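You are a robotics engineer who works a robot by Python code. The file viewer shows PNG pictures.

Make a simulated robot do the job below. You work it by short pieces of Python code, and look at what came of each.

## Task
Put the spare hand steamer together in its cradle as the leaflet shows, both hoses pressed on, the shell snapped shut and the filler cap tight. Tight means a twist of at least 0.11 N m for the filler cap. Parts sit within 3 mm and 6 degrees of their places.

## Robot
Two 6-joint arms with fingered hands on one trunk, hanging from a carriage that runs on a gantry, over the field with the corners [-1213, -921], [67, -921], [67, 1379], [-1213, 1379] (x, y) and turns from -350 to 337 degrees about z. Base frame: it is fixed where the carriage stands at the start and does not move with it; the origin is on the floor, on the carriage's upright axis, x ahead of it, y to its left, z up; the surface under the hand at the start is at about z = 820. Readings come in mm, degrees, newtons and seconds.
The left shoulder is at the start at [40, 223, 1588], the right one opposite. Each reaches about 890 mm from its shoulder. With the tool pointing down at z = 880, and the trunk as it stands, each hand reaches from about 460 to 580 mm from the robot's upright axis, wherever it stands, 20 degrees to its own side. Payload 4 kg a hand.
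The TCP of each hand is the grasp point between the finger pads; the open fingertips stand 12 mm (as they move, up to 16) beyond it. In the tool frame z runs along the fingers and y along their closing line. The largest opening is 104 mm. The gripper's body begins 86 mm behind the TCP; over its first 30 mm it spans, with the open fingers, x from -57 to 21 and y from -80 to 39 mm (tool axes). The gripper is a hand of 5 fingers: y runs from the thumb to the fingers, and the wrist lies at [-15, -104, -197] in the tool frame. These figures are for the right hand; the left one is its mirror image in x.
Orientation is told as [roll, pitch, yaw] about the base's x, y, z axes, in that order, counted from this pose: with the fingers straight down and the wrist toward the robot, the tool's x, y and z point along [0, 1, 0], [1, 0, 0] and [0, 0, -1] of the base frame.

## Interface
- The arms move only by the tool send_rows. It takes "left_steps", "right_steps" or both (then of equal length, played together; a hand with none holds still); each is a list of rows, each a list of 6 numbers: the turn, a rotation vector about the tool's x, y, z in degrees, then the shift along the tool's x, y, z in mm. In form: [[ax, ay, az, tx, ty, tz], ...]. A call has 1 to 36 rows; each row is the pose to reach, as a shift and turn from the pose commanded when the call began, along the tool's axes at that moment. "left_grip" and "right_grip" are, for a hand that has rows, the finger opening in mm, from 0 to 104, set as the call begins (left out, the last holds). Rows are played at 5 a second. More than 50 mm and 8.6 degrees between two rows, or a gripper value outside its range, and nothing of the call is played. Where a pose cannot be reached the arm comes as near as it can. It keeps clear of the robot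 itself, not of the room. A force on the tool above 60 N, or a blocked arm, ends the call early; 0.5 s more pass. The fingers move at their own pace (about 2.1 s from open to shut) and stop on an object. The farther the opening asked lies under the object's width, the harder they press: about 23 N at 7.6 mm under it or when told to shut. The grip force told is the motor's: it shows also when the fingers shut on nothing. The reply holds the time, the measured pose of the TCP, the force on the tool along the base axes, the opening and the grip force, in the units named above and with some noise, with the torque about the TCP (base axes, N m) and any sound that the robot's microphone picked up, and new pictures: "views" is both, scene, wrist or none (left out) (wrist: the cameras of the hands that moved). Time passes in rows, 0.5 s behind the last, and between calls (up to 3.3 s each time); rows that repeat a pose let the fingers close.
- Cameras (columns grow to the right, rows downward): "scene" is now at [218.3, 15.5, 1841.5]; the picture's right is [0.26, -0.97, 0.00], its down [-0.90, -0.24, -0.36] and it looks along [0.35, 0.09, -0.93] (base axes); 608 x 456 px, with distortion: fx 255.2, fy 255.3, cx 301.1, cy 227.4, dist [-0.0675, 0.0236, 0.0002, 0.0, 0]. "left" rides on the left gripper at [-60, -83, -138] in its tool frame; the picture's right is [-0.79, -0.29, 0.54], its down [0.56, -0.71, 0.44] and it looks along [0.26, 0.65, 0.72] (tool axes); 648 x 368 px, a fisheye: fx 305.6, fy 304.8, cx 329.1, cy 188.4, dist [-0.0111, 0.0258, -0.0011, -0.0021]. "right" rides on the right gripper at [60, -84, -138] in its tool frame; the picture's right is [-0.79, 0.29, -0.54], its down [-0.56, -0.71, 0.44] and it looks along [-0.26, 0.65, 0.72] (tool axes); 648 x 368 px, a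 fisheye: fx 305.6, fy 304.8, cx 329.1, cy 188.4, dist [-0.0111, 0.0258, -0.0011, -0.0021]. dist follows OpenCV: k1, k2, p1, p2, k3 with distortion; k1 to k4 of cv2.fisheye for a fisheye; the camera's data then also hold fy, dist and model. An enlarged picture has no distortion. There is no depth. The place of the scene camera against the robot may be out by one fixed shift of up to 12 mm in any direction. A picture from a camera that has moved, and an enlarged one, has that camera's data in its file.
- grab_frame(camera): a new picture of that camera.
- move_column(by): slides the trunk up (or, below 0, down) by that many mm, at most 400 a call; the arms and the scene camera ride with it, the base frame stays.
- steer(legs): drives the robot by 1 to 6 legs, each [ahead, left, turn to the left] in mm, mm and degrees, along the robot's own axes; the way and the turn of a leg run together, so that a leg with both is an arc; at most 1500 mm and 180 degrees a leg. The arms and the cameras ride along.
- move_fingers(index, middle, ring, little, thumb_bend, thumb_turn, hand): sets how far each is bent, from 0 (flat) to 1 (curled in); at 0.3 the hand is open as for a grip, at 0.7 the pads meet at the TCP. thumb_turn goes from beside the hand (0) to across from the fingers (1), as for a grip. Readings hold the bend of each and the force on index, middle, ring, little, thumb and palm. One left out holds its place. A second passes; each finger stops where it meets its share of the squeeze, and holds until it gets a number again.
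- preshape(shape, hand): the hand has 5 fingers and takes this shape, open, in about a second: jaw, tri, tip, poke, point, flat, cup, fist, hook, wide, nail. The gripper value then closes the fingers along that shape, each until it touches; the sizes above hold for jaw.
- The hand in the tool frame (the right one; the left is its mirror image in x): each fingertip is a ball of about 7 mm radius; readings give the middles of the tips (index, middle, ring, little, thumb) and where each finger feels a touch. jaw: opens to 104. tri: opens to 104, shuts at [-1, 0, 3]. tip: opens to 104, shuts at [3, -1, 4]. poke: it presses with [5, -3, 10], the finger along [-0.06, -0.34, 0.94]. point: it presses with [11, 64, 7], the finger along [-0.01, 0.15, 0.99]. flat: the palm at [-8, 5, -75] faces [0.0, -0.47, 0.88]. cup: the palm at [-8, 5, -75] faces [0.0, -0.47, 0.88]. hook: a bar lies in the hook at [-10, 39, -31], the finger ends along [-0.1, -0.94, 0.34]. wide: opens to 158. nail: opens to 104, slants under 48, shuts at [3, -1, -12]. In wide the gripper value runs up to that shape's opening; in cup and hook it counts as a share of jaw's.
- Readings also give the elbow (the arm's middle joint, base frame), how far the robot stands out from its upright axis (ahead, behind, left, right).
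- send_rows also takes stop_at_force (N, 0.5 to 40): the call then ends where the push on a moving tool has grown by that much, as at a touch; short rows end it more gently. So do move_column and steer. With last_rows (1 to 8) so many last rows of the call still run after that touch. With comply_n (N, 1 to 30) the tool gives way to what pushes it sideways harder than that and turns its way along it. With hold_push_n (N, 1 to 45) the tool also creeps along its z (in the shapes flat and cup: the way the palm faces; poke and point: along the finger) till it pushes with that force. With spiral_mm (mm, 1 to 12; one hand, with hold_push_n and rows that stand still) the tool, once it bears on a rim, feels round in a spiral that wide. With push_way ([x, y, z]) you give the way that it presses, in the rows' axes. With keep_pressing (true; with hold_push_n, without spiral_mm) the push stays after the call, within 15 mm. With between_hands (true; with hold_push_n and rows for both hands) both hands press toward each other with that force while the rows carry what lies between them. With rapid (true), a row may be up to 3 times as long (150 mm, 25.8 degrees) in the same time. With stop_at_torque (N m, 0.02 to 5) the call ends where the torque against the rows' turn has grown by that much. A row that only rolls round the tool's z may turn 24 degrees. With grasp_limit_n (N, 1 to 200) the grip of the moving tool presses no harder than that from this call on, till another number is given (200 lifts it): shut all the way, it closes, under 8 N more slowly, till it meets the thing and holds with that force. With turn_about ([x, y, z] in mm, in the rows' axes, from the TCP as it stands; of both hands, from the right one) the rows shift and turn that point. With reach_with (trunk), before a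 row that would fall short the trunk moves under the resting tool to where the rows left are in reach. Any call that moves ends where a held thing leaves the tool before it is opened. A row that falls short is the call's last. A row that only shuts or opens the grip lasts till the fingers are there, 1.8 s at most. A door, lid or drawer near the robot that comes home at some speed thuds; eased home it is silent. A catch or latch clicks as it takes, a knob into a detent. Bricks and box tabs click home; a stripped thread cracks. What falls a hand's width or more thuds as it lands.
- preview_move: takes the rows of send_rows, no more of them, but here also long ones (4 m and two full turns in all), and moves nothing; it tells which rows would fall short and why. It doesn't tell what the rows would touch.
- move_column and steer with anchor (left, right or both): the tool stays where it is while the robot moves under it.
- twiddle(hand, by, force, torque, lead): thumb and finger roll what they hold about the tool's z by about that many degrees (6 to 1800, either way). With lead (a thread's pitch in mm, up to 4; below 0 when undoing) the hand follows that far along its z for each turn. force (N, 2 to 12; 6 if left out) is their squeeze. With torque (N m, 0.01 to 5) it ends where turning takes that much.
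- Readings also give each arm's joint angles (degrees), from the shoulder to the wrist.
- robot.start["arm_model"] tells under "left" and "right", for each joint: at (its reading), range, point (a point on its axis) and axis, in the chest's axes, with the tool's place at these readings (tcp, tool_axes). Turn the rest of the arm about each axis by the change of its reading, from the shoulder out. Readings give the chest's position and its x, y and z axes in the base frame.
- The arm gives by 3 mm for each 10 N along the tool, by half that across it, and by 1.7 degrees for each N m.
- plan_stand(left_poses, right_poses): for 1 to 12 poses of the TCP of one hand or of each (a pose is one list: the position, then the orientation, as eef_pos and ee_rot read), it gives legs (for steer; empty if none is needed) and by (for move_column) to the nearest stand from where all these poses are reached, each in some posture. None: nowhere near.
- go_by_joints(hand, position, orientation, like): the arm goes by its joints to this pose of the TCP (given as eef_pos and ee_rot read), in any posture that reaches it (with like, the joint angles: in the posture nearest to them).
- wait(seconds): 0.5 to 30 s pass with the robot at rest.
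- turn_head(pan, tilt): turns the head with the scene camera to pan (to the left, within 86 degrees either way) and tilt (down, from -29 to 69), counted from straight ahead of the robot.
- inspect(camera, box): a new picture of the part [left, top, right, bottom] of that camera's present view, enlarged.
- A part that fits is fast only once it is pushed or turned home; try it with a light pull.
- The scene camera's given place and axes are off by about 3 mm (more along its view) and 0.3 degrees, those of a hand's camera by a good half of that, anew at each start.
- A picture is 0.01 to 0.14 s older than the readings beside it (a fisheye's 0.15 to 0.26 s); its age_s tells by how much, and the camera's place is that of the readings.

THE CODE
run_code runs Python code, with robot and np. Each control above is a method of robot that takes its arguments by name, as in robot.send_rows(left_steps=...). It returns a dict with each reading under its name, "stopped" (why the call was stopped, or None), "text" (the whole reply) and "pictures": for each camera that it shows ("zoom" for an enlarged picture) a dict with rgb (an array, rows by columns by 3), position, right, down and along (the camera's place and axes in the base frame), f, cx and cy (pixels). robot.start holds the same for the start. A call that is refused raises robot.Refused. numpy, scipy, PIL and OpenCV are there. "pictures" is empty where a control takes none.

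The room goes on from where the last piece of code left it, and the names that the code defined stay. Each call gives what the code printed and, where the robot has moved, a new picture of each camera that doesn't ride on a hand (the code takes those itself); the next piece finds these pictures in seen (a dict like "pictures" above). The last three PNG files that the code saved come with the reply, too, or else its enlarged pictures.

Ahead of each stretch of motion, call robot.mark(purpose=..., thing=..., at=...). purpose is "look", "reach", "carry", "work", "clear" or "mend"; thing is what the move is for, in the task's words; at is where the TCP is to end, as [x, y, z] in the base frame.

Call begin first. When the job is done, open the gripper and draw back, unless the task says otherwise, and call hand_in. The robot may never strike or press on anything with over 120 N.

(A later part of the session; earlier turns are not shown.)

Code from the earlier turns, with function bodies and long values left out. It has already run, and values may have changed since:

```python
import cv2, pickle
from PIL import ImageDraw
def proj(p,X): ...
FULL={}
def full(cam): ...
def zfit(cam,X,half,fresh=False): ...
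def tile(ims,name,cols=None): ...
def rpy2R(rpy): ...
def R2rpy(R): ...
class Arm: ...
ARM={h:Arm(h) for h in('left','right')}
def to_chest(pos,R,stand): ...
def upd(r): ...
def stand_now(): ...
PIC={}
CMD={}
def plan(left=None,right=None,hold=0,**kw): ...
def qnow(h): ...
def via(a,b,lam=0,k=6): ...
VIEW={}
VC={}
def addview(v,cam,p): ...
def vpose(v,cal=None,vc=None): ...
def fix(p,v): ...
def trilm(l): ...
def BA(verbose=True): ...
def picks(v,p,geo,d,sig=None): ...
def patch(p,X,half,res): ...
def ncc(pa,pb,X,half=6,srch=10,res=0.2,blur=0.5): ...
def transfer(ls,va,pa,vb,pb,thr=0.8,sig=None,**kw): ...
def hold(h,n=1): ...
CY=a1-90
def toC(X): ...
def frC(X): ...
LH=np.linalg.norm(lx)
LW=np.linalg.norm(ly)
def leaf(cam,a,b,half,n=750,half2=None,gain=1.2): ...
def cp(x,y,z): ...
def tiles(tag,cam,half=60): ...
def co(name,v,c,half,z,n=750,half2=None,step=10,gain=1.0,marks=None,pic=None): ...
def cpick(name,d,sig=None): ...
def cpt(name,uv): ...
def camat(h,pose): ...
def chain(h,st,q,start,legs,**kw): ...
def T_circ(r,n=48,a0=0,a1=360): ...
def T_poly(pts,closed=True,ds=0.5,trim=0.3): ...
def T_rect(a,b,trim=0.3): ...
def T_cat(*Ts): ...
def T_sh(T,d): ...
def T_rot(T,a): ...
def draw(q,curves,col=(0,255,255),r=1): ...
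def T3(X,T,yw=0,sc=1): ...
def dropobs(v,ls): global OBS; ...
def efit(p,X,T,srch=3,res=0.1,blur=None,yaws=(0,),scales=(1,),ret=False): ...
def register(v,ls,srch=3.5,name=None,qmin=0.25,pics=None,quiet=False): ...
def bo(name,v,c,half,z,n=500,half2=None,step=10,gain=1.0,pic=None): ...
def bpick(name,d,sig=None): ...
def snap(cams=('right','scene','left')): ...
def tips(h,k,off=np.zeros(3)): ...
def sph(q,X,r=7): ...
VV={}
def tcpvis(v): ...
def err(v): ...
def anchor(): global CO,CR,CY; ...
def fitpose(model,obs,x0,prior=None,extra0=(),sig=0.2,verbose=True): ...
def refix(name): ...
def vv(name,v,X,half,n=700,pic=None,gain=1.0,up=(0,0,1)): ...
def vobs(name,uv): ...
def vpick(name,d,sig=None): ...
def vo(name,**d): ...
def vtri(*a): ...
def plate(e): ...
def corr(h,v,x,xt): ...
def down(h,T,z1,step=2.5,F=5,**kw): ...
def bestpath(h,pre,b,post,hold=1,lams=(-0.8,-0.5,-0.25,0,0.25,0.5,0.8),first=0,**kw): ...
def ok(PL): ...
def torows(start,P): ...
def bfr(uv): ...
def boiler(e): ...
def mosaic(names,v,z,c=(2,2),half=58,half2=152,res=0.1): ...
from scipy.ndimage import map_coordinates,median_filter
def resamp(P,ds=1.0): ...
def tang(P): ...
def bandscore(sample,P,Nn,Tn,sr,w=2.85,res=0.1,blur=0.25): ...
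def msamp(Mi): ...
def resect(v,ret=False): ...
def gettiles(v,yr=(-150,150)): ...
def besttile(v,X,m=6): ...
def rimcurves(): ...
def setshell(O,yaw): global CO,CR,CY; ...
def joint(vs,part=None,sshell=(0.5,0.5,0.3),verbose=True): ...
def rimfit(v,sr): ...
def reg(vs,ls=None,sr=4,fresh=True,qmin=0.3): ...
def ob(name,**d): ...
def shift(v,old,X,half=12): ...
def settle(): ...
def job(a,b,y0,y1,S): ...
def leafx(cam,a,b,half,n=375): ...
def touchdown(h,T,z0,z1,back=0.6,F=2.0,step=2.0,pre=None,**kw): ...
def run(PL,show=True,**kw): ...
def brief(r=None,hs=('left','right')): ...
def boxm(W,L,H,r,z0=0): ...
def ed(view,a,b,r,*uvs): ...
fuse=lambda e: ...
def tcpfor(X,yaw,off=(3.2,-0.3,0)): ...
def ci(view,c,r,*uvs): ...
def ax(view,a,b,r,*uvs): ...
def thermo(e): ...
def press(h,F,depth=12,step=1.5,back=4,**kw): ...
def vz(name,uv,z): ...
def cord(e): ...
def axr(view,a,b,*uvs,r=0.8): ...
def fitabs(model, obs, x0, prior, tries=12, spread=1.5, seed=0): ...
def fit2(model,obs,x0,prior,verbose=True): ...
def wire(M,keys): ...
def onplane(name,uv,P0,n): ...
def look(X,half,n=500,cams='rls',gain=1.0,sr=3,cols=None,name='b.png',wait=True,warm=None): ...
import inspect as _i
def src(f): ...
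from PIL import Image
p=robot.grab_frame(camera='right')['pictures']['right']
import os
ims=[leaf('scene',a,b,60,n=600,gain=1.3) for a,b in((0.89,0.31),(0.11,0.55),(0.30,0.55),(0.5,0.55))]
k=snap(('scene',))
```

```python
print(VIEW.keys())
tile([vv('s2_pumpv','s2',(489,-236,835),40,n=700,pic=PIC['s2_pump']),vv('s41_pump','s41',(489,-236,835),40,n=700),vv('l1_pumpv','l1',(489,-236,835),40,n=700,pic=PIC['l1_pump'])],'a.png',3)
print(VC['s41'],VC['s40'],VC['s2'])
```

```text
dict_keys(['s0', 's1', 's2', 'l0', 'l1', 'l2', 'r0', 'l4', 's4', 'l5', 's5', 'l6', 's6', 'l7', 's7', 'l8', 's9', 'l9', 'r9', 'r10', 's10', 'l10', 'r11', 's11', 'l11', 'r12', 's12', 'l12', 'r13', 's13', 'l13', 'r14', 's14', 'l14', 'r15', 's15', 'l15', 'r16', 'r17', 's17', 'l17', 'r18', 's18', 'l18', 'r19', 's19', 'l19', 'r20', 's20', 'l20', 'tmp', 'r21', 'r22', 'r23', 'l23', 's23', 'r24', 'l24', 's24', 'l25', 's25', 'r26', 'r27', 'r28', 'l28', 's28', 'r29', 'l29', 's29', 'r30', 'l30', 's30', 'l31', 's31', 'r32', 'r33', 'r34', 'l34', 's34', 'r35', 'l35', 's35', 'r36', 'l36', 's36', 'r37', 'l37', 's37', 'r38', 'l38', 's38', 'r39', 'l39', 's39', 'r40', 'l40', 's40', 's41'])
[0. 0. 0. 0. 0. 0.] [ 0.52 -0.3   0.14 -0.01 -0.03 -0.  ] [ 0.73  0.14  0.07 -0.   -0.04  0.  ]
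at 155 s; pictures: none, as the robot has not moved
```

View /workdir/runs/start0/a.png

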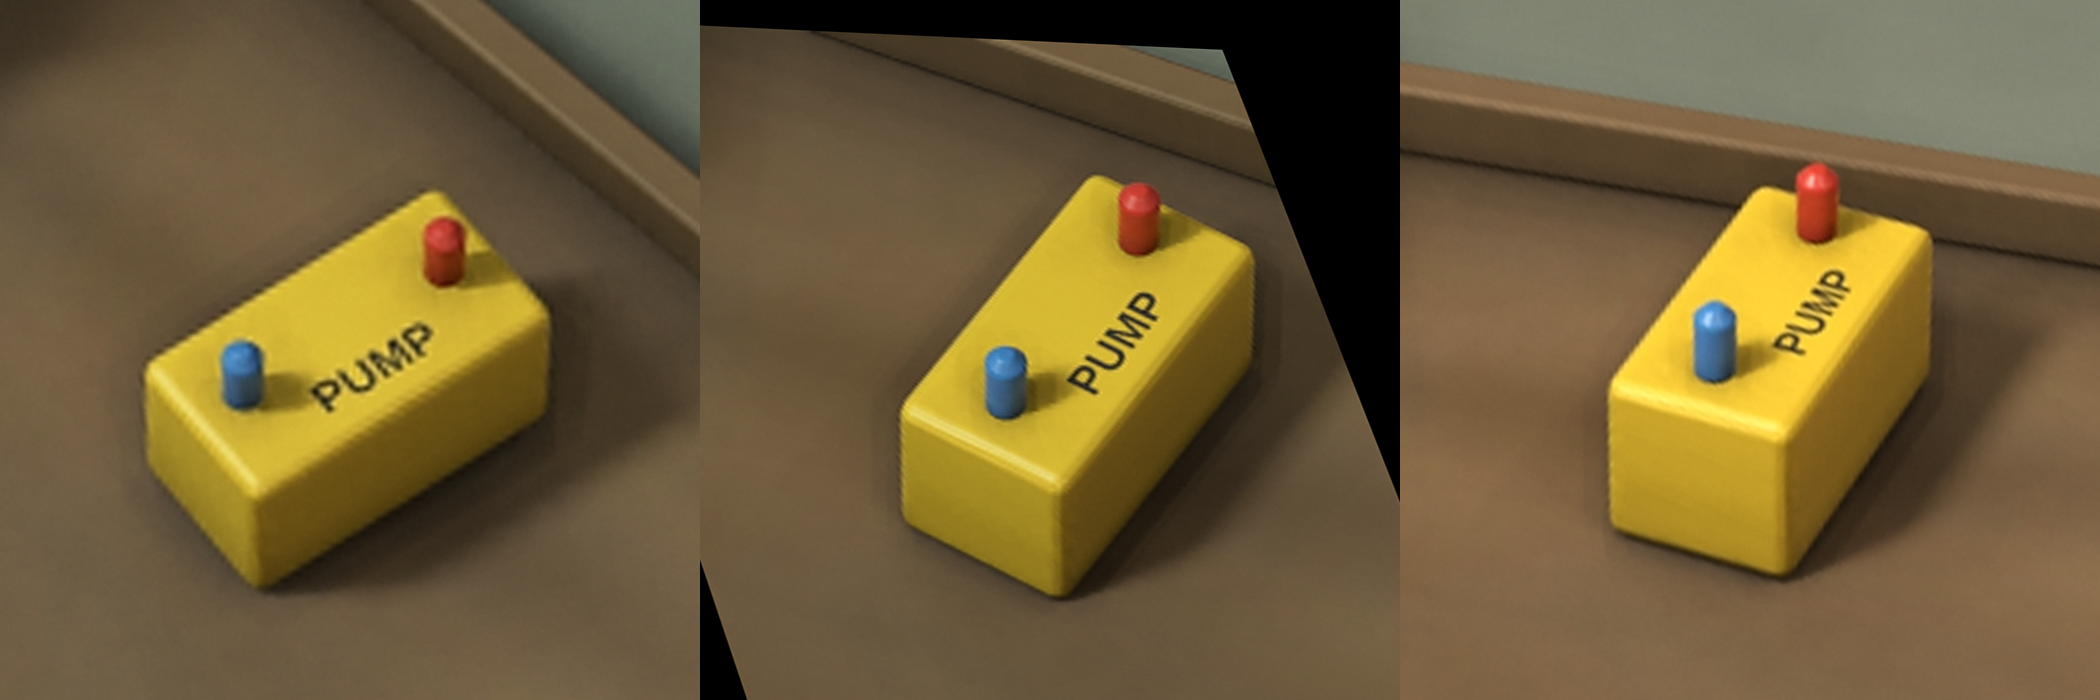

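```python
def pumpm(p):
    W,L,H,nx,ny,nh=p; d=boxm(W,L,H,1.5)
    d.update(bt=(nx,-ny,H+nh),rt=(nx,ny,H+nh),bb=(nx,-ny,H),rb=(nx,ny,H)); return d
BOXE=[('BT1','BH1'),('FT1','FH1'),('BT1','FT1'),('BH1','FH1'),('BT0','BH0'),('FT0','FH0'),('BT0','FT0'),('BH0','FH0'),('BT0','BT1'),('FT0','FT1'),('BH0','BH1'),('FH0','FH1')]
def siledges(view,M,r,srch=1.5,pre='',feat=None,nper=5,skip=(),thr=6,show=None,edges=BOXE):
    """find a rounded box's outline in a virtual view; returns obs for fit2"""
    from scipy.spatial import ConvexHull
    v,q,pf=VV[view]; keys=[pre+a+b+c for a in 'FB' for b in 'HT' for c in '01']
    UV={k:proj(q,frC(M[k]))[0] for k in keys}; hull=ConvexHull(np.array([UV[k] for k in keys])).vertices; hk=[keys[i] for i in hull]
    c=np.mean([UV[k] for k in keys],0); ppm=q['f']/np.linalg.norm(frC(M[keys[0]])-q['position'])
    im=cv2.GaussianBlur(q['rgb'].astype(np.float32),(0,0),0.15*ppm); F=im if feat is None else feat(im)[...,None]; out=[]
    for i in range(len(hk)):
        a,b=hk[i],hk[(i+1)%len(hk)]
        if sum(x!=y for x,y in zip(a,b))!=1 or (a,b) in skip or (b,a) in skip: continue
        t=UV[b]-UV[a]; L=np.linalg.norm(t)
        if L<2*ppm: continue
        t/=L; n=np.array([-t[1],t[0]]); n*=np.sign(n@(UV[a]-c))
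        for f in np.linspace(0.1,0.9,nper):
            p0=UV[a]+f*L*t+n*r*ppm; s=np.arange(-srch*ppm,srch*ppm,0.5)
            prof=np.mean([np.stack([map_coordinates(F[...,j],[(p0[1]+w*t[1]+s*n[1]),(p0[0]+w*t[0]+s*n[0])],order=1,mode='nearest') for j in range(F.shape[2])],1) for w in np.linspace(-.4,.4,5)*ppm],0)
            g=np.gradient(prof,axis=0)*2*ppm*0.3; g=np.linalg.norm(g,axis=1) if feat is None else -g[:,0]; j=g.argmax()
            if g[j]>thr and 0<j<len(s)-1: out.append(((a,b,r),view,tuple(p0+s[j]*n)))
    return out
def showobs(views,obs,M=None,name='a.png',edges=BOXE,cols=None,pre=('',)):
    ims=[]
    for vw in views:
        q=VV[vw][1]; im=Image.fromarray(q['rgb'].copy()); d=ImageDraw.Draw(im)
        if M is not None:
            for p_ in pre:
                for a,b in edges: d.line([tuple(proj(q,frC(M[p_+a]))[0]),tuple(proj(q,frC(M[p_+b]))[0])],fill=(0,255,255))
        for o in obs:
            if o[1]==vw: u,v=o[2]; d.ellipse([u-2,v-2,u+2,v+2],fill=(255,0,255))
        ims.append(im)
    tile(ims,name,cols)
VC['s41']=VC['s40'].copy(); vv('s41_pump','s41',(489,-236,835),40,n=700)
o=ob('s2_pumpv',bt=(241,350),rt=(444,226),bb=(242,397),rb=(443,274))+ob('s41_pump',bt=(306,354),rt=(440,190),bb=(306,406),rb=(438,243))+ob('l1_pumpv',bt=(315,305),rt=(418,168),bb=(315,372),rb=(417,233))
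o+=ed('s2_pumpv','BT1','BH1',1.5,(200,330),(400,205))+ed('s2_pumpv','FH1','FH0',1.5,(550,360))+ed('s2_pumpv','FH0','FT0',1.5,(500,447),(320,560))+ed('s2_pumpv','BT0','BT1',1.5,(146,420))+ed('s2_pumpv','FT0','BT0',1.5,(200,522))
o+=ed('s41_pump','BT0','BT1',1.5,(201,460))+ed('s41_pump','FH1','FH0',1.5,(553,300))+ed('s41_pump','FT0','BT0',1.5,(280,565))
c=toC([489,-236,826.5])
x,M=fit2(pumpm,o,[*c,0,0,-169,24,44,20,-3,16,8],[20,20,10,.1,.1,20,10,10,10,5,5,5])
yel=lambda im:(im[...,0]+im[...,1])/2-im[...,2]
vs=['s2_pumpv','s41_pump','l1_pumpv']
for it in range(2):
    o2=o[:12]+sum([siledges(v,M,1.5,feat=yel) for v in vs],[])
    x,M=fit2(pumpm,o2,x,[20,20,10,.1,.1,20,10,10,10,5,5,5])
showobs(vs,o2,M); print(frC(x[:3]),x[5]+CY+90)
```

```text
pose [ 186.88 -418.06  824.62   -0.01   -0.   -169.79   23.2    41.55   21.04   -0.88   14.07    9.28] 
  sd [0.24 0.18 0.55 0.1  0.1  0.3  0.31 0.4  0.47 0.17 0.1  0.2 ] 
  res [0.64 0.54 0.47 0.4  1.08 1.19 1.04 1.03 0.31 0.31 0.36 0.31 0.34 0.57 0.35 0.22 0.19 0.34 0.06 1.19 0.67 0.3 ]
pose [ 187.45 -418.23  824.09   -0.     -0.01 -169.84   22.41   41.8    21.34   -0.48   14.07    9.24] 
  sd [0.09 0.09 0.16 0.1  0.1  0.18 0.09 0.13 0.15 0.09 0.09 0.17] 
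  res [0.69 0.61 0.57 0.53 1.05 1.15 1.02 0.99 0.28 0.27 0.34 0.3  0.23 0.24 0.25 0.26 0.27 0.23 0.23 0.12 0.23 0.18 0.38 0.37 0.43 0.48 0.42 0.23 0.17 0.22 0.22
 0.21 0.33 0.33 0.28 0.29 0.29 0.37 0.25 0.42 0.35 0.29 0.09 0.05 0.06 0.07 0.08 1.06 1.06 1.   1.06 0.52 0.52 0.53 0.47 0.42 0.05 0.1  0.1  0.1  0.09 0.94
 0.94 0.93 0.93 0.93 0.63 0.58 0.58 0.58 0.59 0.07 0.06 0.09 0.08 0.12 0.24 0.24 0.24 0.24 0.05 0.1  0.05 0.1  0.1  0.14 0.14 0.13 0.13 0.13 0.21 0.27 0.22
 0.23 0.29 0.12 0.11 0.05 0.1  0.09]
pose [ 187.45 -418.24  824.09    0.     -0.01 -169.88   22.42   41.81   21.32   -0.48   14.07    9.25] 
  sd [0.09 0.09 0.16 0.1  0.1  0.18 0.09 0.13 0.15 0.09 0.09 0.17] 
  res [0.68 0.61 0.57 0.54 1.06 1.15 1.03 0.99 0.27 0.27 0.34 0.3  0.24 0.25 0.2  0.21 0.22 0.26 0.26 0.14 0.2  0.14 0.38 0.32 0.49 0.43 0.42 0.24 0.18 0.18 0.23
 0.23 0.32 0.33 0.33 0.34 0.29 0.33 0.27 0.38 0.31 0.31 0.13 0.08 0.09 0.1  0.11 1.07 1.07 1.01 1.01 0.54 0.49 0.49 0.5  0.44 0.06 0.06 0.06 0.07 0.12 0.93
 0.93 0.92 0.92 0.92 0.66 0.6  0.6  0.55 0.61 0.06 0.04 0.08 0.07 0.11 0.23 0.24 0.29 0.24 0.08 0.07 0.07 0.06 0.06 0.12 0.11 0.1  0.09 0.14 0.24 0.24 0.25
 0.25 0.26 0.12 0.12 0.05 0.1  0.04]
[ 485.25 -232.38  824.09] -98.81561771676769
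at 155 s; pictures: none, as the robot has not moved
```

```python
PUMP=x[6:].copy()
up=CMD['right'].copy(); up[2]+=45
hov=np.array([486.5,-233.5,885,0,0,-98.8])
PL=bestpath('right',[up],hov,[],hold=0,first=0)
ok(PL)
print(PL['right'].round(0))
print(robot.start['text'][:0])
```

```text
lam 0.8 right rows 25 margins [21. 38. 34. 94. -0. 51.] err 0.0 maxdq 20 qend [ -9.  40.  58.   9. -70. 118.] elbow [ 214.  -63. 1230.] wrist [ 488. -128. 1082.]
[[ 395.   87.  892.   -2.  -11.   52.]
 [ 395.   87.  919.   -2.  -11.   51.]
 [ 396.   84.  923.   -2.  -10.   44.]
 [ 397.   81.  923.   -2.  -10.   37.]
 [ 397.   78.  923.   -2.   -9.   30.]
 [ 398.   75.  922.   -1.   -9.   22.]
 [ 399.   72.  922.   -1.   -8.   15.]
 [ 400.   67.  921.   -1.   -8.    8.]
 [ 402.   61.  921.   -1.   -7.    1.]
 [ 404.   54.  920.   -1.   -7.   -6.]
 [ 406.   48.  919.   -1.   -6.  -14.]
 [ 408.   41.  918.   -1.   -6.  -21.]
 [ 410.   32.  917.   -1.   -5.  -28.]
 [ 414.   21.  916.   -1.   -5.  -35.]
 [ 417.    9.  914.   -1.   -4.  -43.]
 [ 421.   -3.  913.   -1.   -4.  -50.]
 [ 425.  -19.  911.   -0.   -3.  -57.]
 [ 431.  -39.  909.   -0.   -3.  -64.]
 [ 437.  -59.  906.   -0.   -2.  -71.]
 [ 444.  -86.  903.   -0.   -1.  -79.]
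 [ 455. -122.  899.   -0.   -1.  -86.]
 [ 465. -159.  894.   -0.   -1.  -92.]
 [ 476. -196.  890.   -0.   -0.  -95.]
 [ 483. -221.  886.   -0.   -0.  -98.]
 [ 486. -234.  885.    0.    0.  -99.]]
at 155 s; pictures: scene
```

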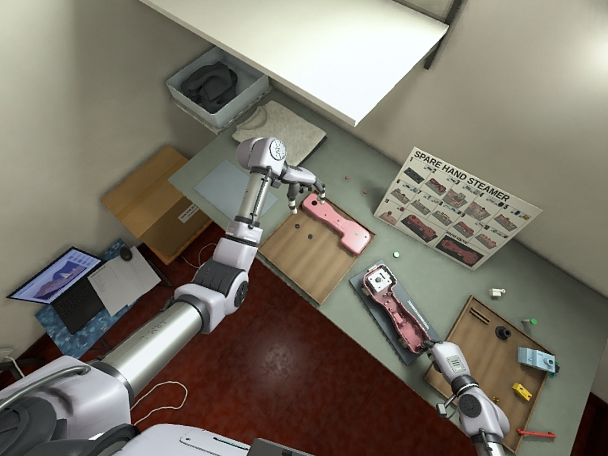

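```python
def qtrace(h,P,st=None,q=None):
    st=stand_now() if st is None else st; q=qnow(h) if q is None else q; out=[]
    for w in P:
        p,R=to_chest(w[:3],rpy2R(w[3:]),st); q,e=ARM[h].ik(p,R,q); out.append(np.r_[q,e])
    return np.array(out)
for lam in (0,0.4,0.8):
    PLx=plan(right=[up]+via(up,hov,lam)); Q=qtrace('right',PLx['right']); print(lam,len(Q),np.abs(np.diff(Q,axis=0)).max(0).round(0),Q[:,4].max().round(0))
print(Q.round(0))
```

```text
0 24 [ 4.  3.  7. 36.  6. 42.  1.] -6.0
0.4 24 [ 5.  4.  8. 19.  5. 21.  0.] -13.0
0.8 25 [ 4.  4.  8. 20.  6. 20.  0.] -15.0
[[-40.  38. 105.  70. -19. -50.   0.]
 [-44.  40. 110.  60. -16. -37.   0.]
 [-45.  36. 110.  40. -15. -17.   0.]
 [-45.  32. 109.  22. -15.   1.   0.]
 [-45.  28. 107.   6. -15.  18.   0.]
 [-44.  26. 106.  -9. -17.  35.   0.]
 [-44.  23. 105. -19. -20.  48.   0.]
 [-43.  22. 105. -26. -25.  57.   0.]
 [-42.  20. 104. -29. -30.  64.   0.]
 [-41.  19. 104. -31. -35.  69.   0.]
 [-39.  18. 104. -32. -41.  73.   0.]
 [-38.  16. 104. -33. -46.  77.   0.]
 [-36.  16. 103. -32. -52.  81.   0.]
 [-34.  16. 102. -31. -57.  86.   0.]
 [-32.  17. 101. -29. -62.  90.   0.]
 [-30.  18. 100. -27. -67.  95.   0.]
 [-29.  20.  99. -24. -72.  99.   0.]
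 [-27.  22.  96. -20. -75. 104.   0.]
 [-25.  25.  94. -15. -79. 109.   0.]
 [-23.  28.  90.  -9. -80. 114.   0.]
 [-21.  33.  85.  -3. -80. 119.   0.]
 [-18.  36.  78.   3. -79. 121.   0.]
 [-15.  38.  70.   7. -75. 120.   0.]
 [-11.  39.  62.   9. -72. 119.   0.]
 [ -9.  40.  58.   9. -70. 118.   0.]]
at 155 s; pictures: none, as the robot has not moved
```

```python
robot.mark(purpose='clear',thing='cord grip',at=[float(v) for v in up[:3]])
r=run(hold('right',1),right_grip=19)
robot.mark(purpose='reach',thing='pump',at=[486.5,-233.5,846.0])
PL=plan(right=[up]+via(up,hov,0.5)); ok(PL)
r=run(PL,grasp_limit_n=200)
r=upd(robot.preshape(shape='tri',hand='right')); brief(); print(r['right_fingertips'])
V=look([-6,-135,872],30,cams='ls',gain=1.2)
k=snap(('right',)); v='r%d'%k
tile([vv(v+'_pump',v,(486,-233,840),40,n=700),Image.fromarray(PIC[v+'_full']['rgb']).resize((1232,700))],'a.png')
```

```text
t 157.0 stopped:  | base [3.5, 326.5, 24.7] z 1496.4
  right [395.2, 87.1, 877.1] [-1.8, -11.0, 52.3] F [0.3, 0.4, 0.2] open 20.7 grip 0.0 m-c [ 0.5 -0.2 -1.7]
  + right_mean force [-0.41, -0.23, 1.42]
t 162.3 stopped:  | base [3.5, 326.5, 24.7] z 1496.4
  right [488.0, -232.4, 883.8] [-0.2, 0.0, -98.7] F [0.2, -0.5, 0.1] open 19.6 grip 0.1 m-c [ 1.5  1.1 -1.2]
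t 163.2 stopped:  | base [3.5, 326.5, 24.7] z 1496.4
  left [472.4, 635.7, 1058.5] [-27.9, 3.7, -23.3] F [-0.3, -0.2, 0.9] open 71.8 grip 0.1 m-c [0.7 0.9 0.8]
  right [487.9, -232.4, 883.8] [-0.1, -0.1, -98.7] F [-0.2, 1.2, 0.0] open 96.7 grip 0.0 m-c [ 1.4  1.1 -1.2]
[[11.3, 57.2, 3.8], [-9.4, 51.1, 4.2], [-26.2, -7.0, -55.4], [-42.2, -8.5, -61.8], [0.6, -59.5, 0.4]]
snap 42
l42 [-0.1   1.51 -0.29 -0.02  0.04 -0.14] rim 259/269 0.06 marks [0.16 0.22 0.09 0.1  0.94]
s42 [ 0.38 -0.57 -0.12 -0.02 -0.02  0.03] rim 258/259 0.08 marks [0.3  0.21 0.14 0.31]
shell [443.2  223.99   0.  ] -18.63
snap 43
at 164 s; pictures: scene, b.png
```

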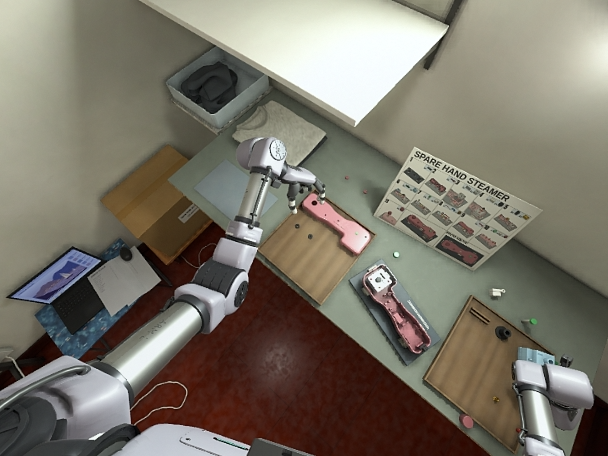

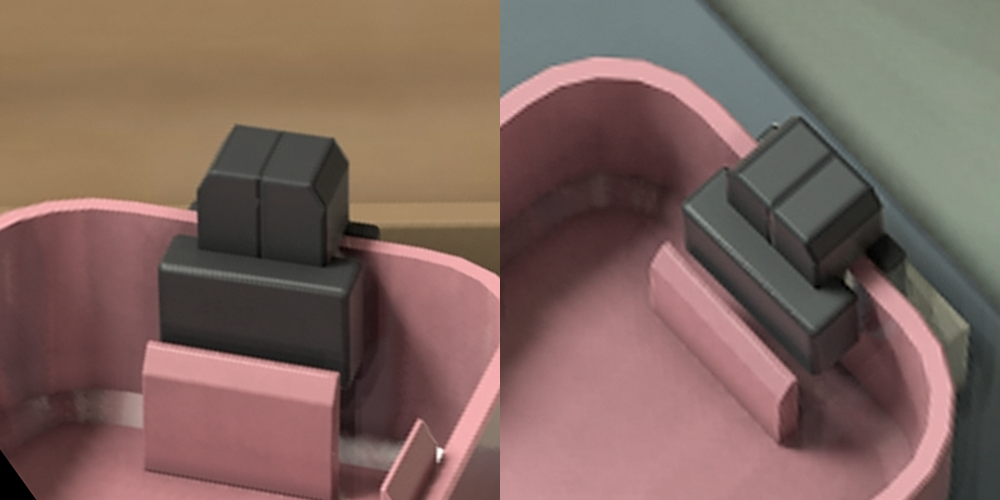

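View /workdir/runs/start0/a.png

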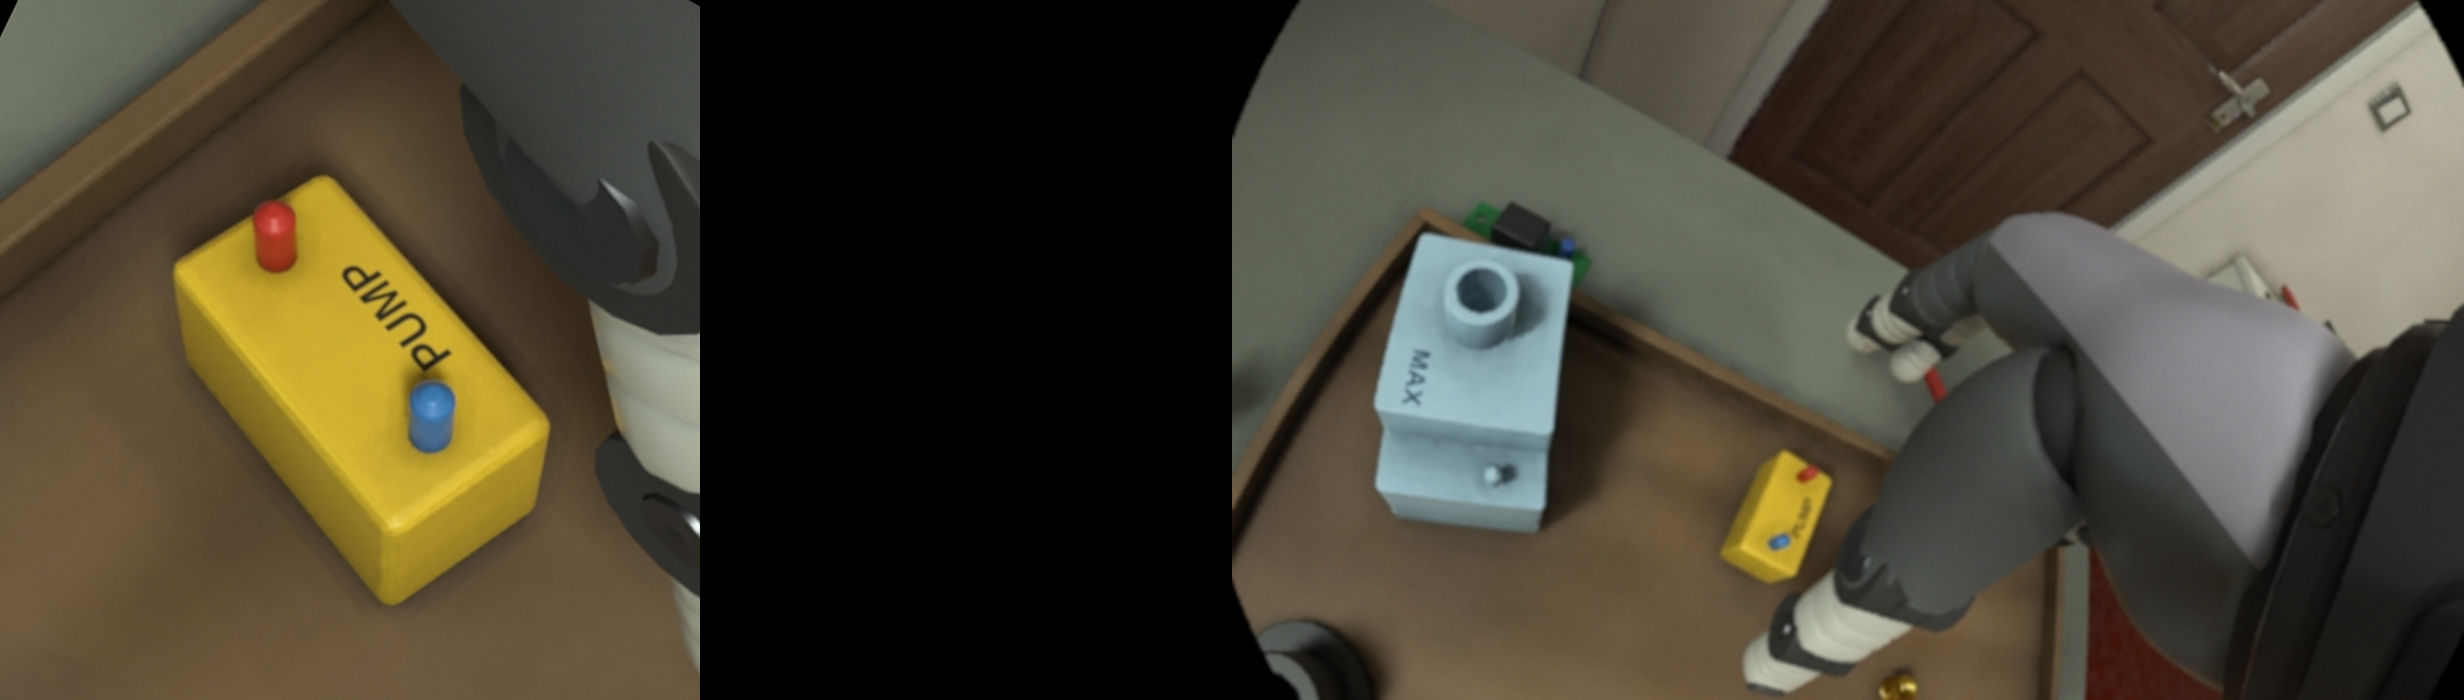

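```python
o=ob('r43_pump',bt=(433,395),rt=(273,213),bb=(430,437),rb=(277,256))
x0=np.r_[toC([486,-233,826.5]),0,0,-169.8+0,22.2,42,21,-0.3,14,9]
x,M=fit2(pumpm,o+ob('s2_pumpv',bt=(241,350),rt=(444,226)),x0,[5,5,3,.1,.1,5,.2,.2,.3,.3,.1,.2])
for it in range(2):
    o2=o+siledges('r43_pump',M,1.5,feat=yel)
    x,M=fit2(pumpm,o2,x,[5,5,5,.1,.1,5,.3,.05,.5,.5,.1,.3])
print(frC(x[:3]),x[5]+CY+90,'tcpvis',tcpvis('r43')[0],err('r43'))
showobs(['r43_pump'],o2,M,name='b.png')
tile([vv('r43_tank','r43',(597,-232,860),55,n=700),vv('r43_pcb','r43',(615,-298,826),40,n=700)],'c.png')
PIC['r43_spring']=zfit('right',(412,-185,830),20)
```

```text
pose [ 186.89 -418.07  823.18    0.     -0.   -170.45   22.2    42.     20.97   -0.3    14.19    9.13] 
  sd [0.32 0.18 0.43 0.1  0.1  0.39 0.2  0.2  0.3  0.3  0.07 0.18] 
  res [0.36 0.12 0.53 0.13 1.06 0.93]
pose [ 187.34 -416.16  826.09    0.01   -0.   -170.59   22.32   42.     21.53   -0.75   14.18    8.96] 
  sd [0.18 0.31 0.78 0.1  0.1  0.24 0.13 0.05 0.33 0.12 0.08 0.22] 
  res [0.04 0.18 0.14 0.1  0.09 0.02 0.   0.24 0.03 0.02 0.06 0.04 0.09 0.12 0.09 0.06 0.08 0.04 0.07 0.04 0.03 0.03 0.03 0.02 0.02 0.   0.04 0.02 0.06 0.05 0.01
 0.03 0.01 0.07]
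pose [ 187.25 -416.32  825.62    0.01   -0.   -170.55   22.34   42.     21.74   -0.78   14.18    8.88] 
  sd [0.18 0.31 0.78 0.1  0.1  0.24 0.13 0.05 0.33 0.12 0.08 0.22] 
  res [0.06 0.12 0.17 0.11 0.08 0.02 0.05 0.11 0.06 0.01 0.02 0.05 0.08 0.05 0.07 0.05 0.03 0.06 0.04 0.   0.01 0.04 0.03 0.01 0.02 0.05 0.01 0.03 0.01 0.03 0.01
 0.01 0.02 0.05]
[ 487.63 -230.34  825.62] -99.17906253319512 tcpvis [ 489.15 -232.42  885.51] [2.65 1.08 0.51]
at 164 s; pictures: b.png, c.png
```

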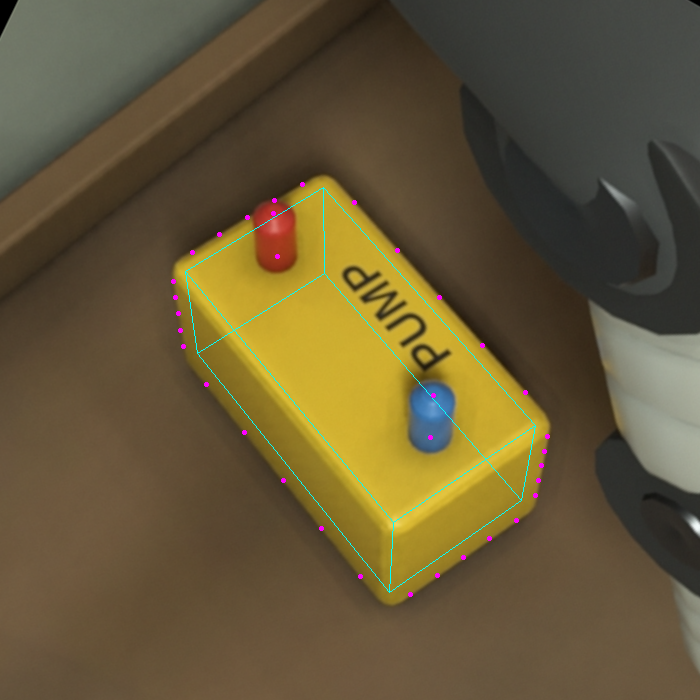

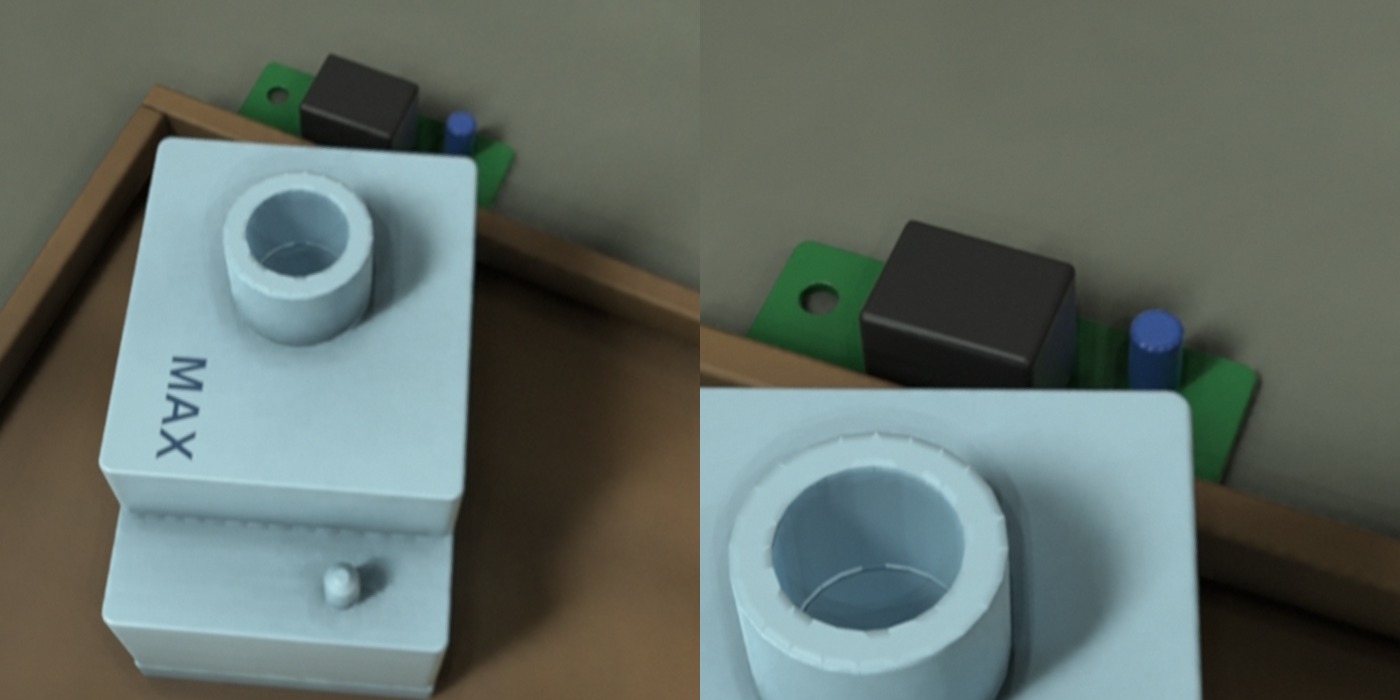

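```python
PUMP=np.array([22.3,42,21.5,-0.7,14.15,9.0])
pv=frC(x[:3]); tv,Rv=tcpvis('r43')
yawv=R2rpy(Rv)[2]; dyaw=(x[5]+CY+90)-yawv; print(yawv,dyaw)
tgt=np.r_[pv[:2],pv[2]+x[8]-4.8+3.9]-rpy2R([0,0,-99])@np.array([-0.4,-0.5,0])
G=CMD['right'].copy(); G[:3]+=tgt-tv; G[5]+=dyaw; print(G)
mid=G.copy(); mid[2]+=20
r=run(plan(right=[mid,G],vl=12),right_grip=56,stop_at_force=6)
r=run(hold('right',1),right_grip=0,grasp_limit_n=15); print(r['right_fingertips'],r['right_finger forces'])
```

```text
-98.62941943360059 -0.5496430995945332
[ 485.3  -231.97  845.96   -0.     -0.    -99.35]
t 165.8 stopped:  | base [3.5, 326.5, 24.7] z 1496.4
  right [487.2, -231.2, 845.4] [0.1, -0.2, -99.0] F [-0.7, 0.0, -0.1] open 56.6 grip 0.0 m-c [ 1.9  0.8 -0.6]
t 167.1 stopped:  | base [3.5, 326.5, 24.7] z 1496.4
  right [487.0, -231.1, 845.3] [0.1, -0.2, -99.0] F [0.2, 0.2, -0.7] open 37.0 grip 15.1 m-c [ 1.7  0.9 -0.7]
  + right_mean force [0.08, -0.1, -0.07]
  + right_touch [[7.9, 19.7, 4.3], [-9.6, 19.8, 3.3], None, None, [0.4, -22.5, 2.6]]
[[8.3, 24.3, 3.8], [-9.6, 25.0, 4.1], [-26.5, -6.6, -57.9], [-42.0, -10.1, -63.2], [0.5, -28.4, 2.7]] [5.6, 4.6, 0.0, 0.0, 10.0, 0.1]
at 167 s; pictures: scene
```

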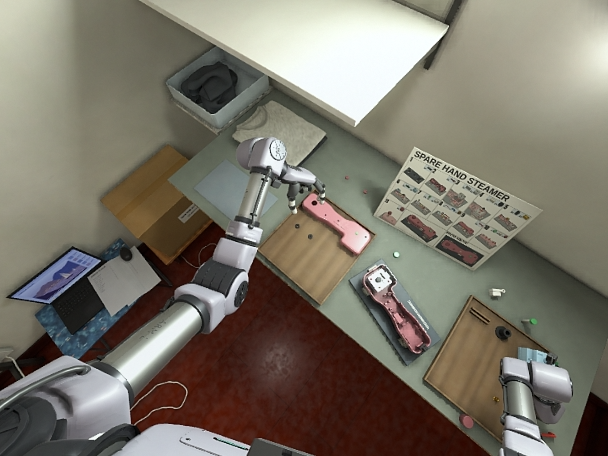

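```python
Y=CY+90
def tcpoff(X,yaw,off): return np.r_[np.asarray(X,float)-rpy2R([0,0,yaw])@np.array(off),0,0,yaw]
H=tcpoff(frC([-14.1,-28.2,875]),Y,(0,-1.4,20.6)); H2=H.copy(); H2[2]+=25
up=CMD['right'].copy(); up[2]+=70
robot.mark(purpose='carry',thing='pump',at=[float(v) for v in H[:3]-[0,0,14]])
PL=bestpath('right',[up],H2,[H],hold=0); ok(PL); print(qtrace('right',PL['right']).round(0))
```

```text
lam 0 right rows 27 margins [ 29.  42.  29. 118.  19.  52.] err 0.0 maxdq 12 qend [-19.  19. 105.  46. -59. -51.] elbow [ 107.    7. 1179.] wrist [ 402.   99. 1093.]
[[ -4.  36.  49.   5. -65. 117.   0.]
 [ -9.  40.  59.  10. -71. 118.   0.]
 [-17.  44.  71.  13. -75. 120.   0.]
 [-21.  43.  77.  10. -73. 118.   0.]
 [-24.  43.  81.   7. -71. 115.   0.]
 [-27.  42.  85.   4. -69. 112.   0.]
 [-29.  41.  88.   0. -66. 109.   0.]
 [-31.  40.  91.  -3. -63. 105.   0.]
 [-33.  39.  93.  -5. -59. 101.   0.]
 [-34.  38.  95.  -8. -56.  96.   0.]
 [-35.  37.  96. -10. -52.  91.   0.]
 [-36.  36.  98. -11. -48.  86.   0.]
 [-37.  35.  99. -11. -45.  79.   0.]
 [-37.  34. 100. -10. -41.  72.   0.]
 [-37.  33. 101.  -8. -38.  64.   0.]
 [-37.  32. 103.  -5. -36.  54.   0.]
 [-37.  31. 104.   0. -35.  43.   0.]
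 [-36.  30. 106.   6. -34.  31.   0.]
 [-35.  29. 107.  13. -35.  19.   0.]
 [-34.  28. 109.  20. -36.   7.   0.]
 [-32.  28. 110.  27. -39.  -5.   0.]
 [-30.  27. 111.  33. -42. -15.   0.]
 [-28.  26. 111.  38. -47. -25.   0.]
 [-25.  24. 111.  42. -51. -34.   0.]
 [-23.  22. 110.  44. -57. -42.   0.]
 [-20.  20. 108.  46. -59. -49.   0.]
 [-19.  19. 105.  46. -59. -51.   0.]]
at 167 s; pictures: scene
```

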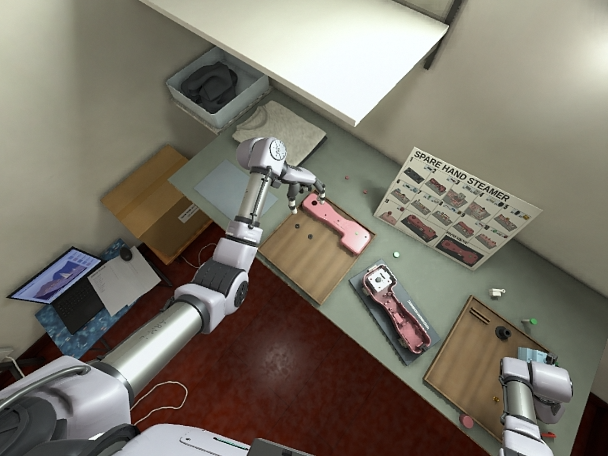

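```python
r=run(PL)
V=look([-14,-28,875],42,n=700,gain=1.2); print(err(V[0]))
```

```text
t 173.0 stopped:  | base [3.5, 326.5, 24.7] z 1496.4
  right [421.3, 206.4, 894.2] [-0.1, 0.1, 71.8] F [0.5, -0.5, 0.3] open 36.2 grip 15.0 m-c [ 0.   3.3 -1.4]
  + right_touch [[8.1, 19.9, 3.6], [-9.2, 18.7, 4.8], None, None, [0.3, -23.3, 2.8]]
snap 44
r44 [-0.86 -0.62 -0.22 -0.06  0.01  0.32] rim 126/130 0.06 marks [0.5  0.21 0.19]
l44 [ 0.01  1.41 -0.13 -0.02  0.05 -0.17] rim 195/216 0.08 marks [0.12 0.2  0.2  0.11 0.9 ]
s44 [ 0.4  -0.32  0.15 -0.01 -0.02 -0.03] rim 186/192 0.06 marks [0.23 1.03]
shell [443.11 223.99   0.  ] -18.68
[-2.48  2.29 -1.37]
at 174 s; pictures: scene
```

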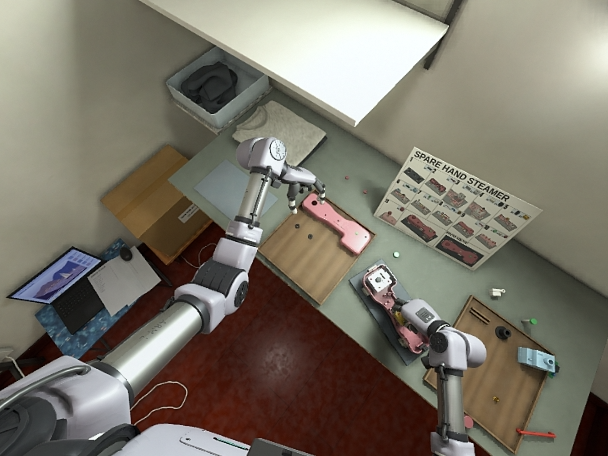

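View /workdir/runs/start0/b.png

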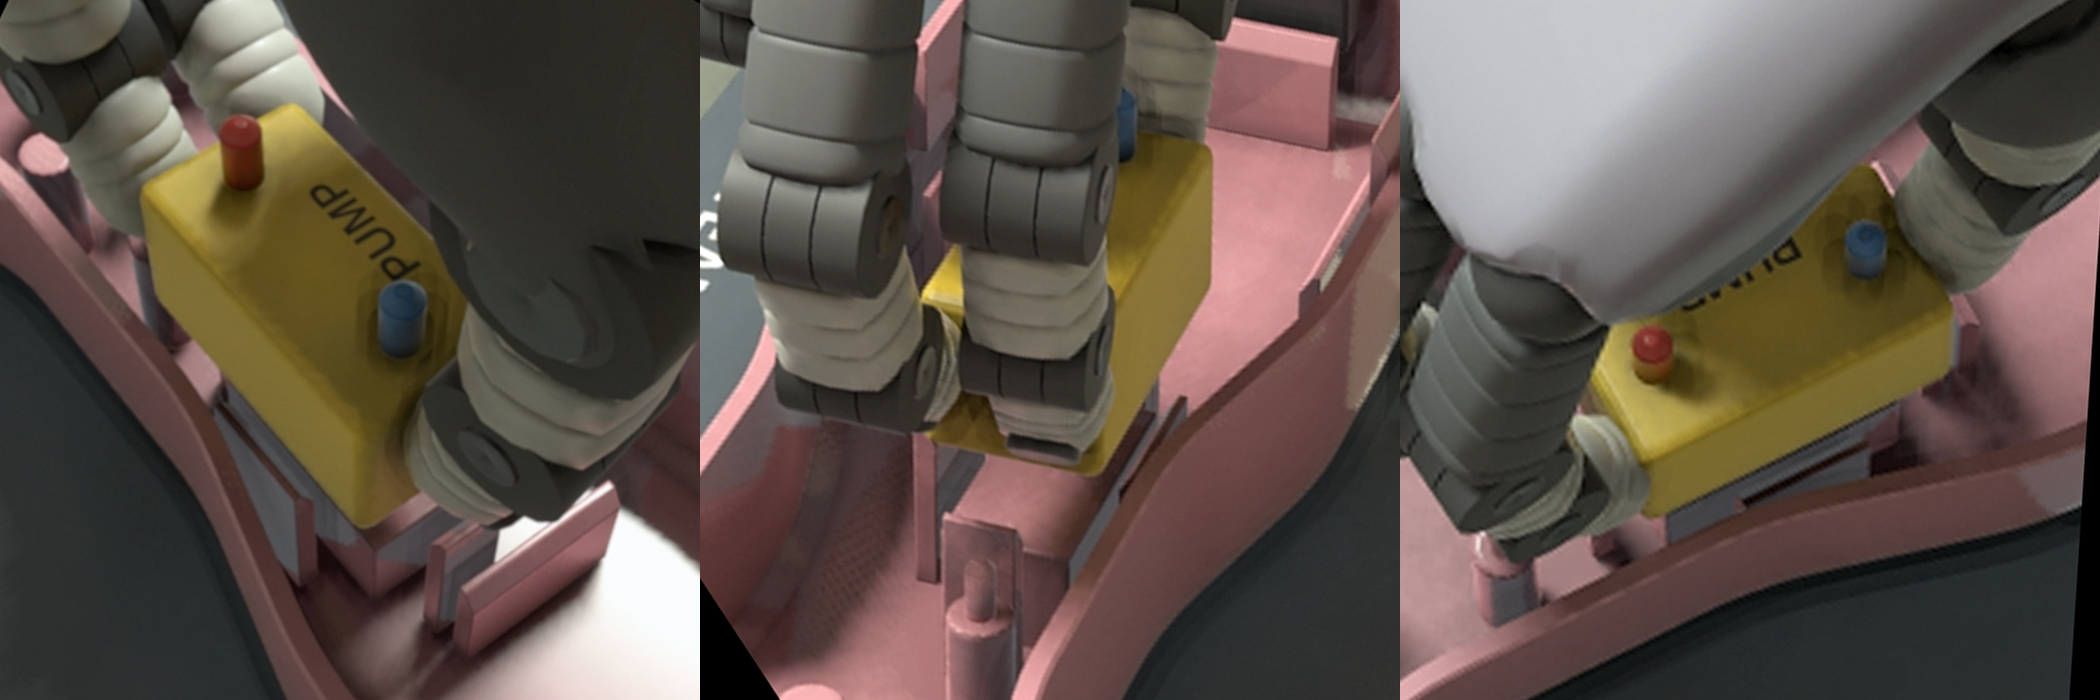

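```python
o=ob('r44v',rt=(240,124),rb=(243,175),bt=(403,292),bb=(400,342))+ob('s44v',rt=(253,340),rb=(255,367),bt=(466,233),bb=(466,263))
o+=ed('r44v','BH0','BT0',1.5,(200,348),(300,460))+ed('r44v','BH0','BH1',1.5,(149,240))+ed('r44v','BH1','FH1',1.5,(200,153))+ed('r44v','FH1','FT1',1.5,(360,162))
o+=ed('l44v','BT1','BT0',1.5,(512,210))+ed('l44v','BT0','BH0',1.5,(470,352))+ed('l44v','BH0','FH0',1.5,(330,462))+ed('s44v','BH0','BT0',1.5,(400,455),(500,410))+ed('s44v','BT0','BT1',1.5,(552,335))
x,M=fit2(pumpm,o,[-14,-28,874,0,0,0,*PUMP],[5,5,5,5,5,5,.2,.2,.3,.3,.1,.2])
for it in range(2):
    o2=o[:8]+sum([siledges(v+'v',M,1.5,srch=0.8,feat=yel,thr=8) for v in V],[])
    x,M=fit2(pumpm,o2,x,[5,5,5,5,5,5,.2,.2,.3,.3,.1,.2],verbose=it==1)
showobs([v+'v' for v in V],o2,M,name='a.png',cols=2)
```

```text
pose [-17.06 -27.56 874.17  -0.4    1.11  -0.13  22.37  41.9   21.9   -1.01  14.1    8.97] 
  sd [0.17 0.21 0.19 0.46 0.71 0.3  0.16 0.17 0.23 0.21 0.07 0.17] 
  res [0.1  0.26 0.11 0.12 0.31 0.31 0.2  0.04 0.05 0.27 0.15 0.16 0.16 0.18 0.22 0.12 0.64 1.09 0.07]
pose [-16.87 -27.23 874.02   0.22   0.32   0.27  22.32  41.89  21.78  -0.81  14.03   9.16] 
  sd [0.1  0.09 0.11 0.28 0.42 0.17 0.12 0.13 0.17 0.14 0.07 0.16] 
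  res [0.05 0.33 0.16 0.17 0.18 0.33 0.28 0.27 0.02 0.09 0.04 0.04 0.06 0.08 0.   0.1  0.01 0.09 0.05 0.02 0.08 0.07 0.   0.03 0.01 0.05 0.02 0.06 0.19 0.12 0.02
 0.02 0.   0.04 0.02 0.11 0.06 0.08 0.08 0.06 0.02 0.04 0.06 0.01 0.06 0.05 0.08 0.11 0.19 0.21 0.23 0.07 0.02 0.03 0.09 0.1 ]
at 174 s; pictures: a.png
```

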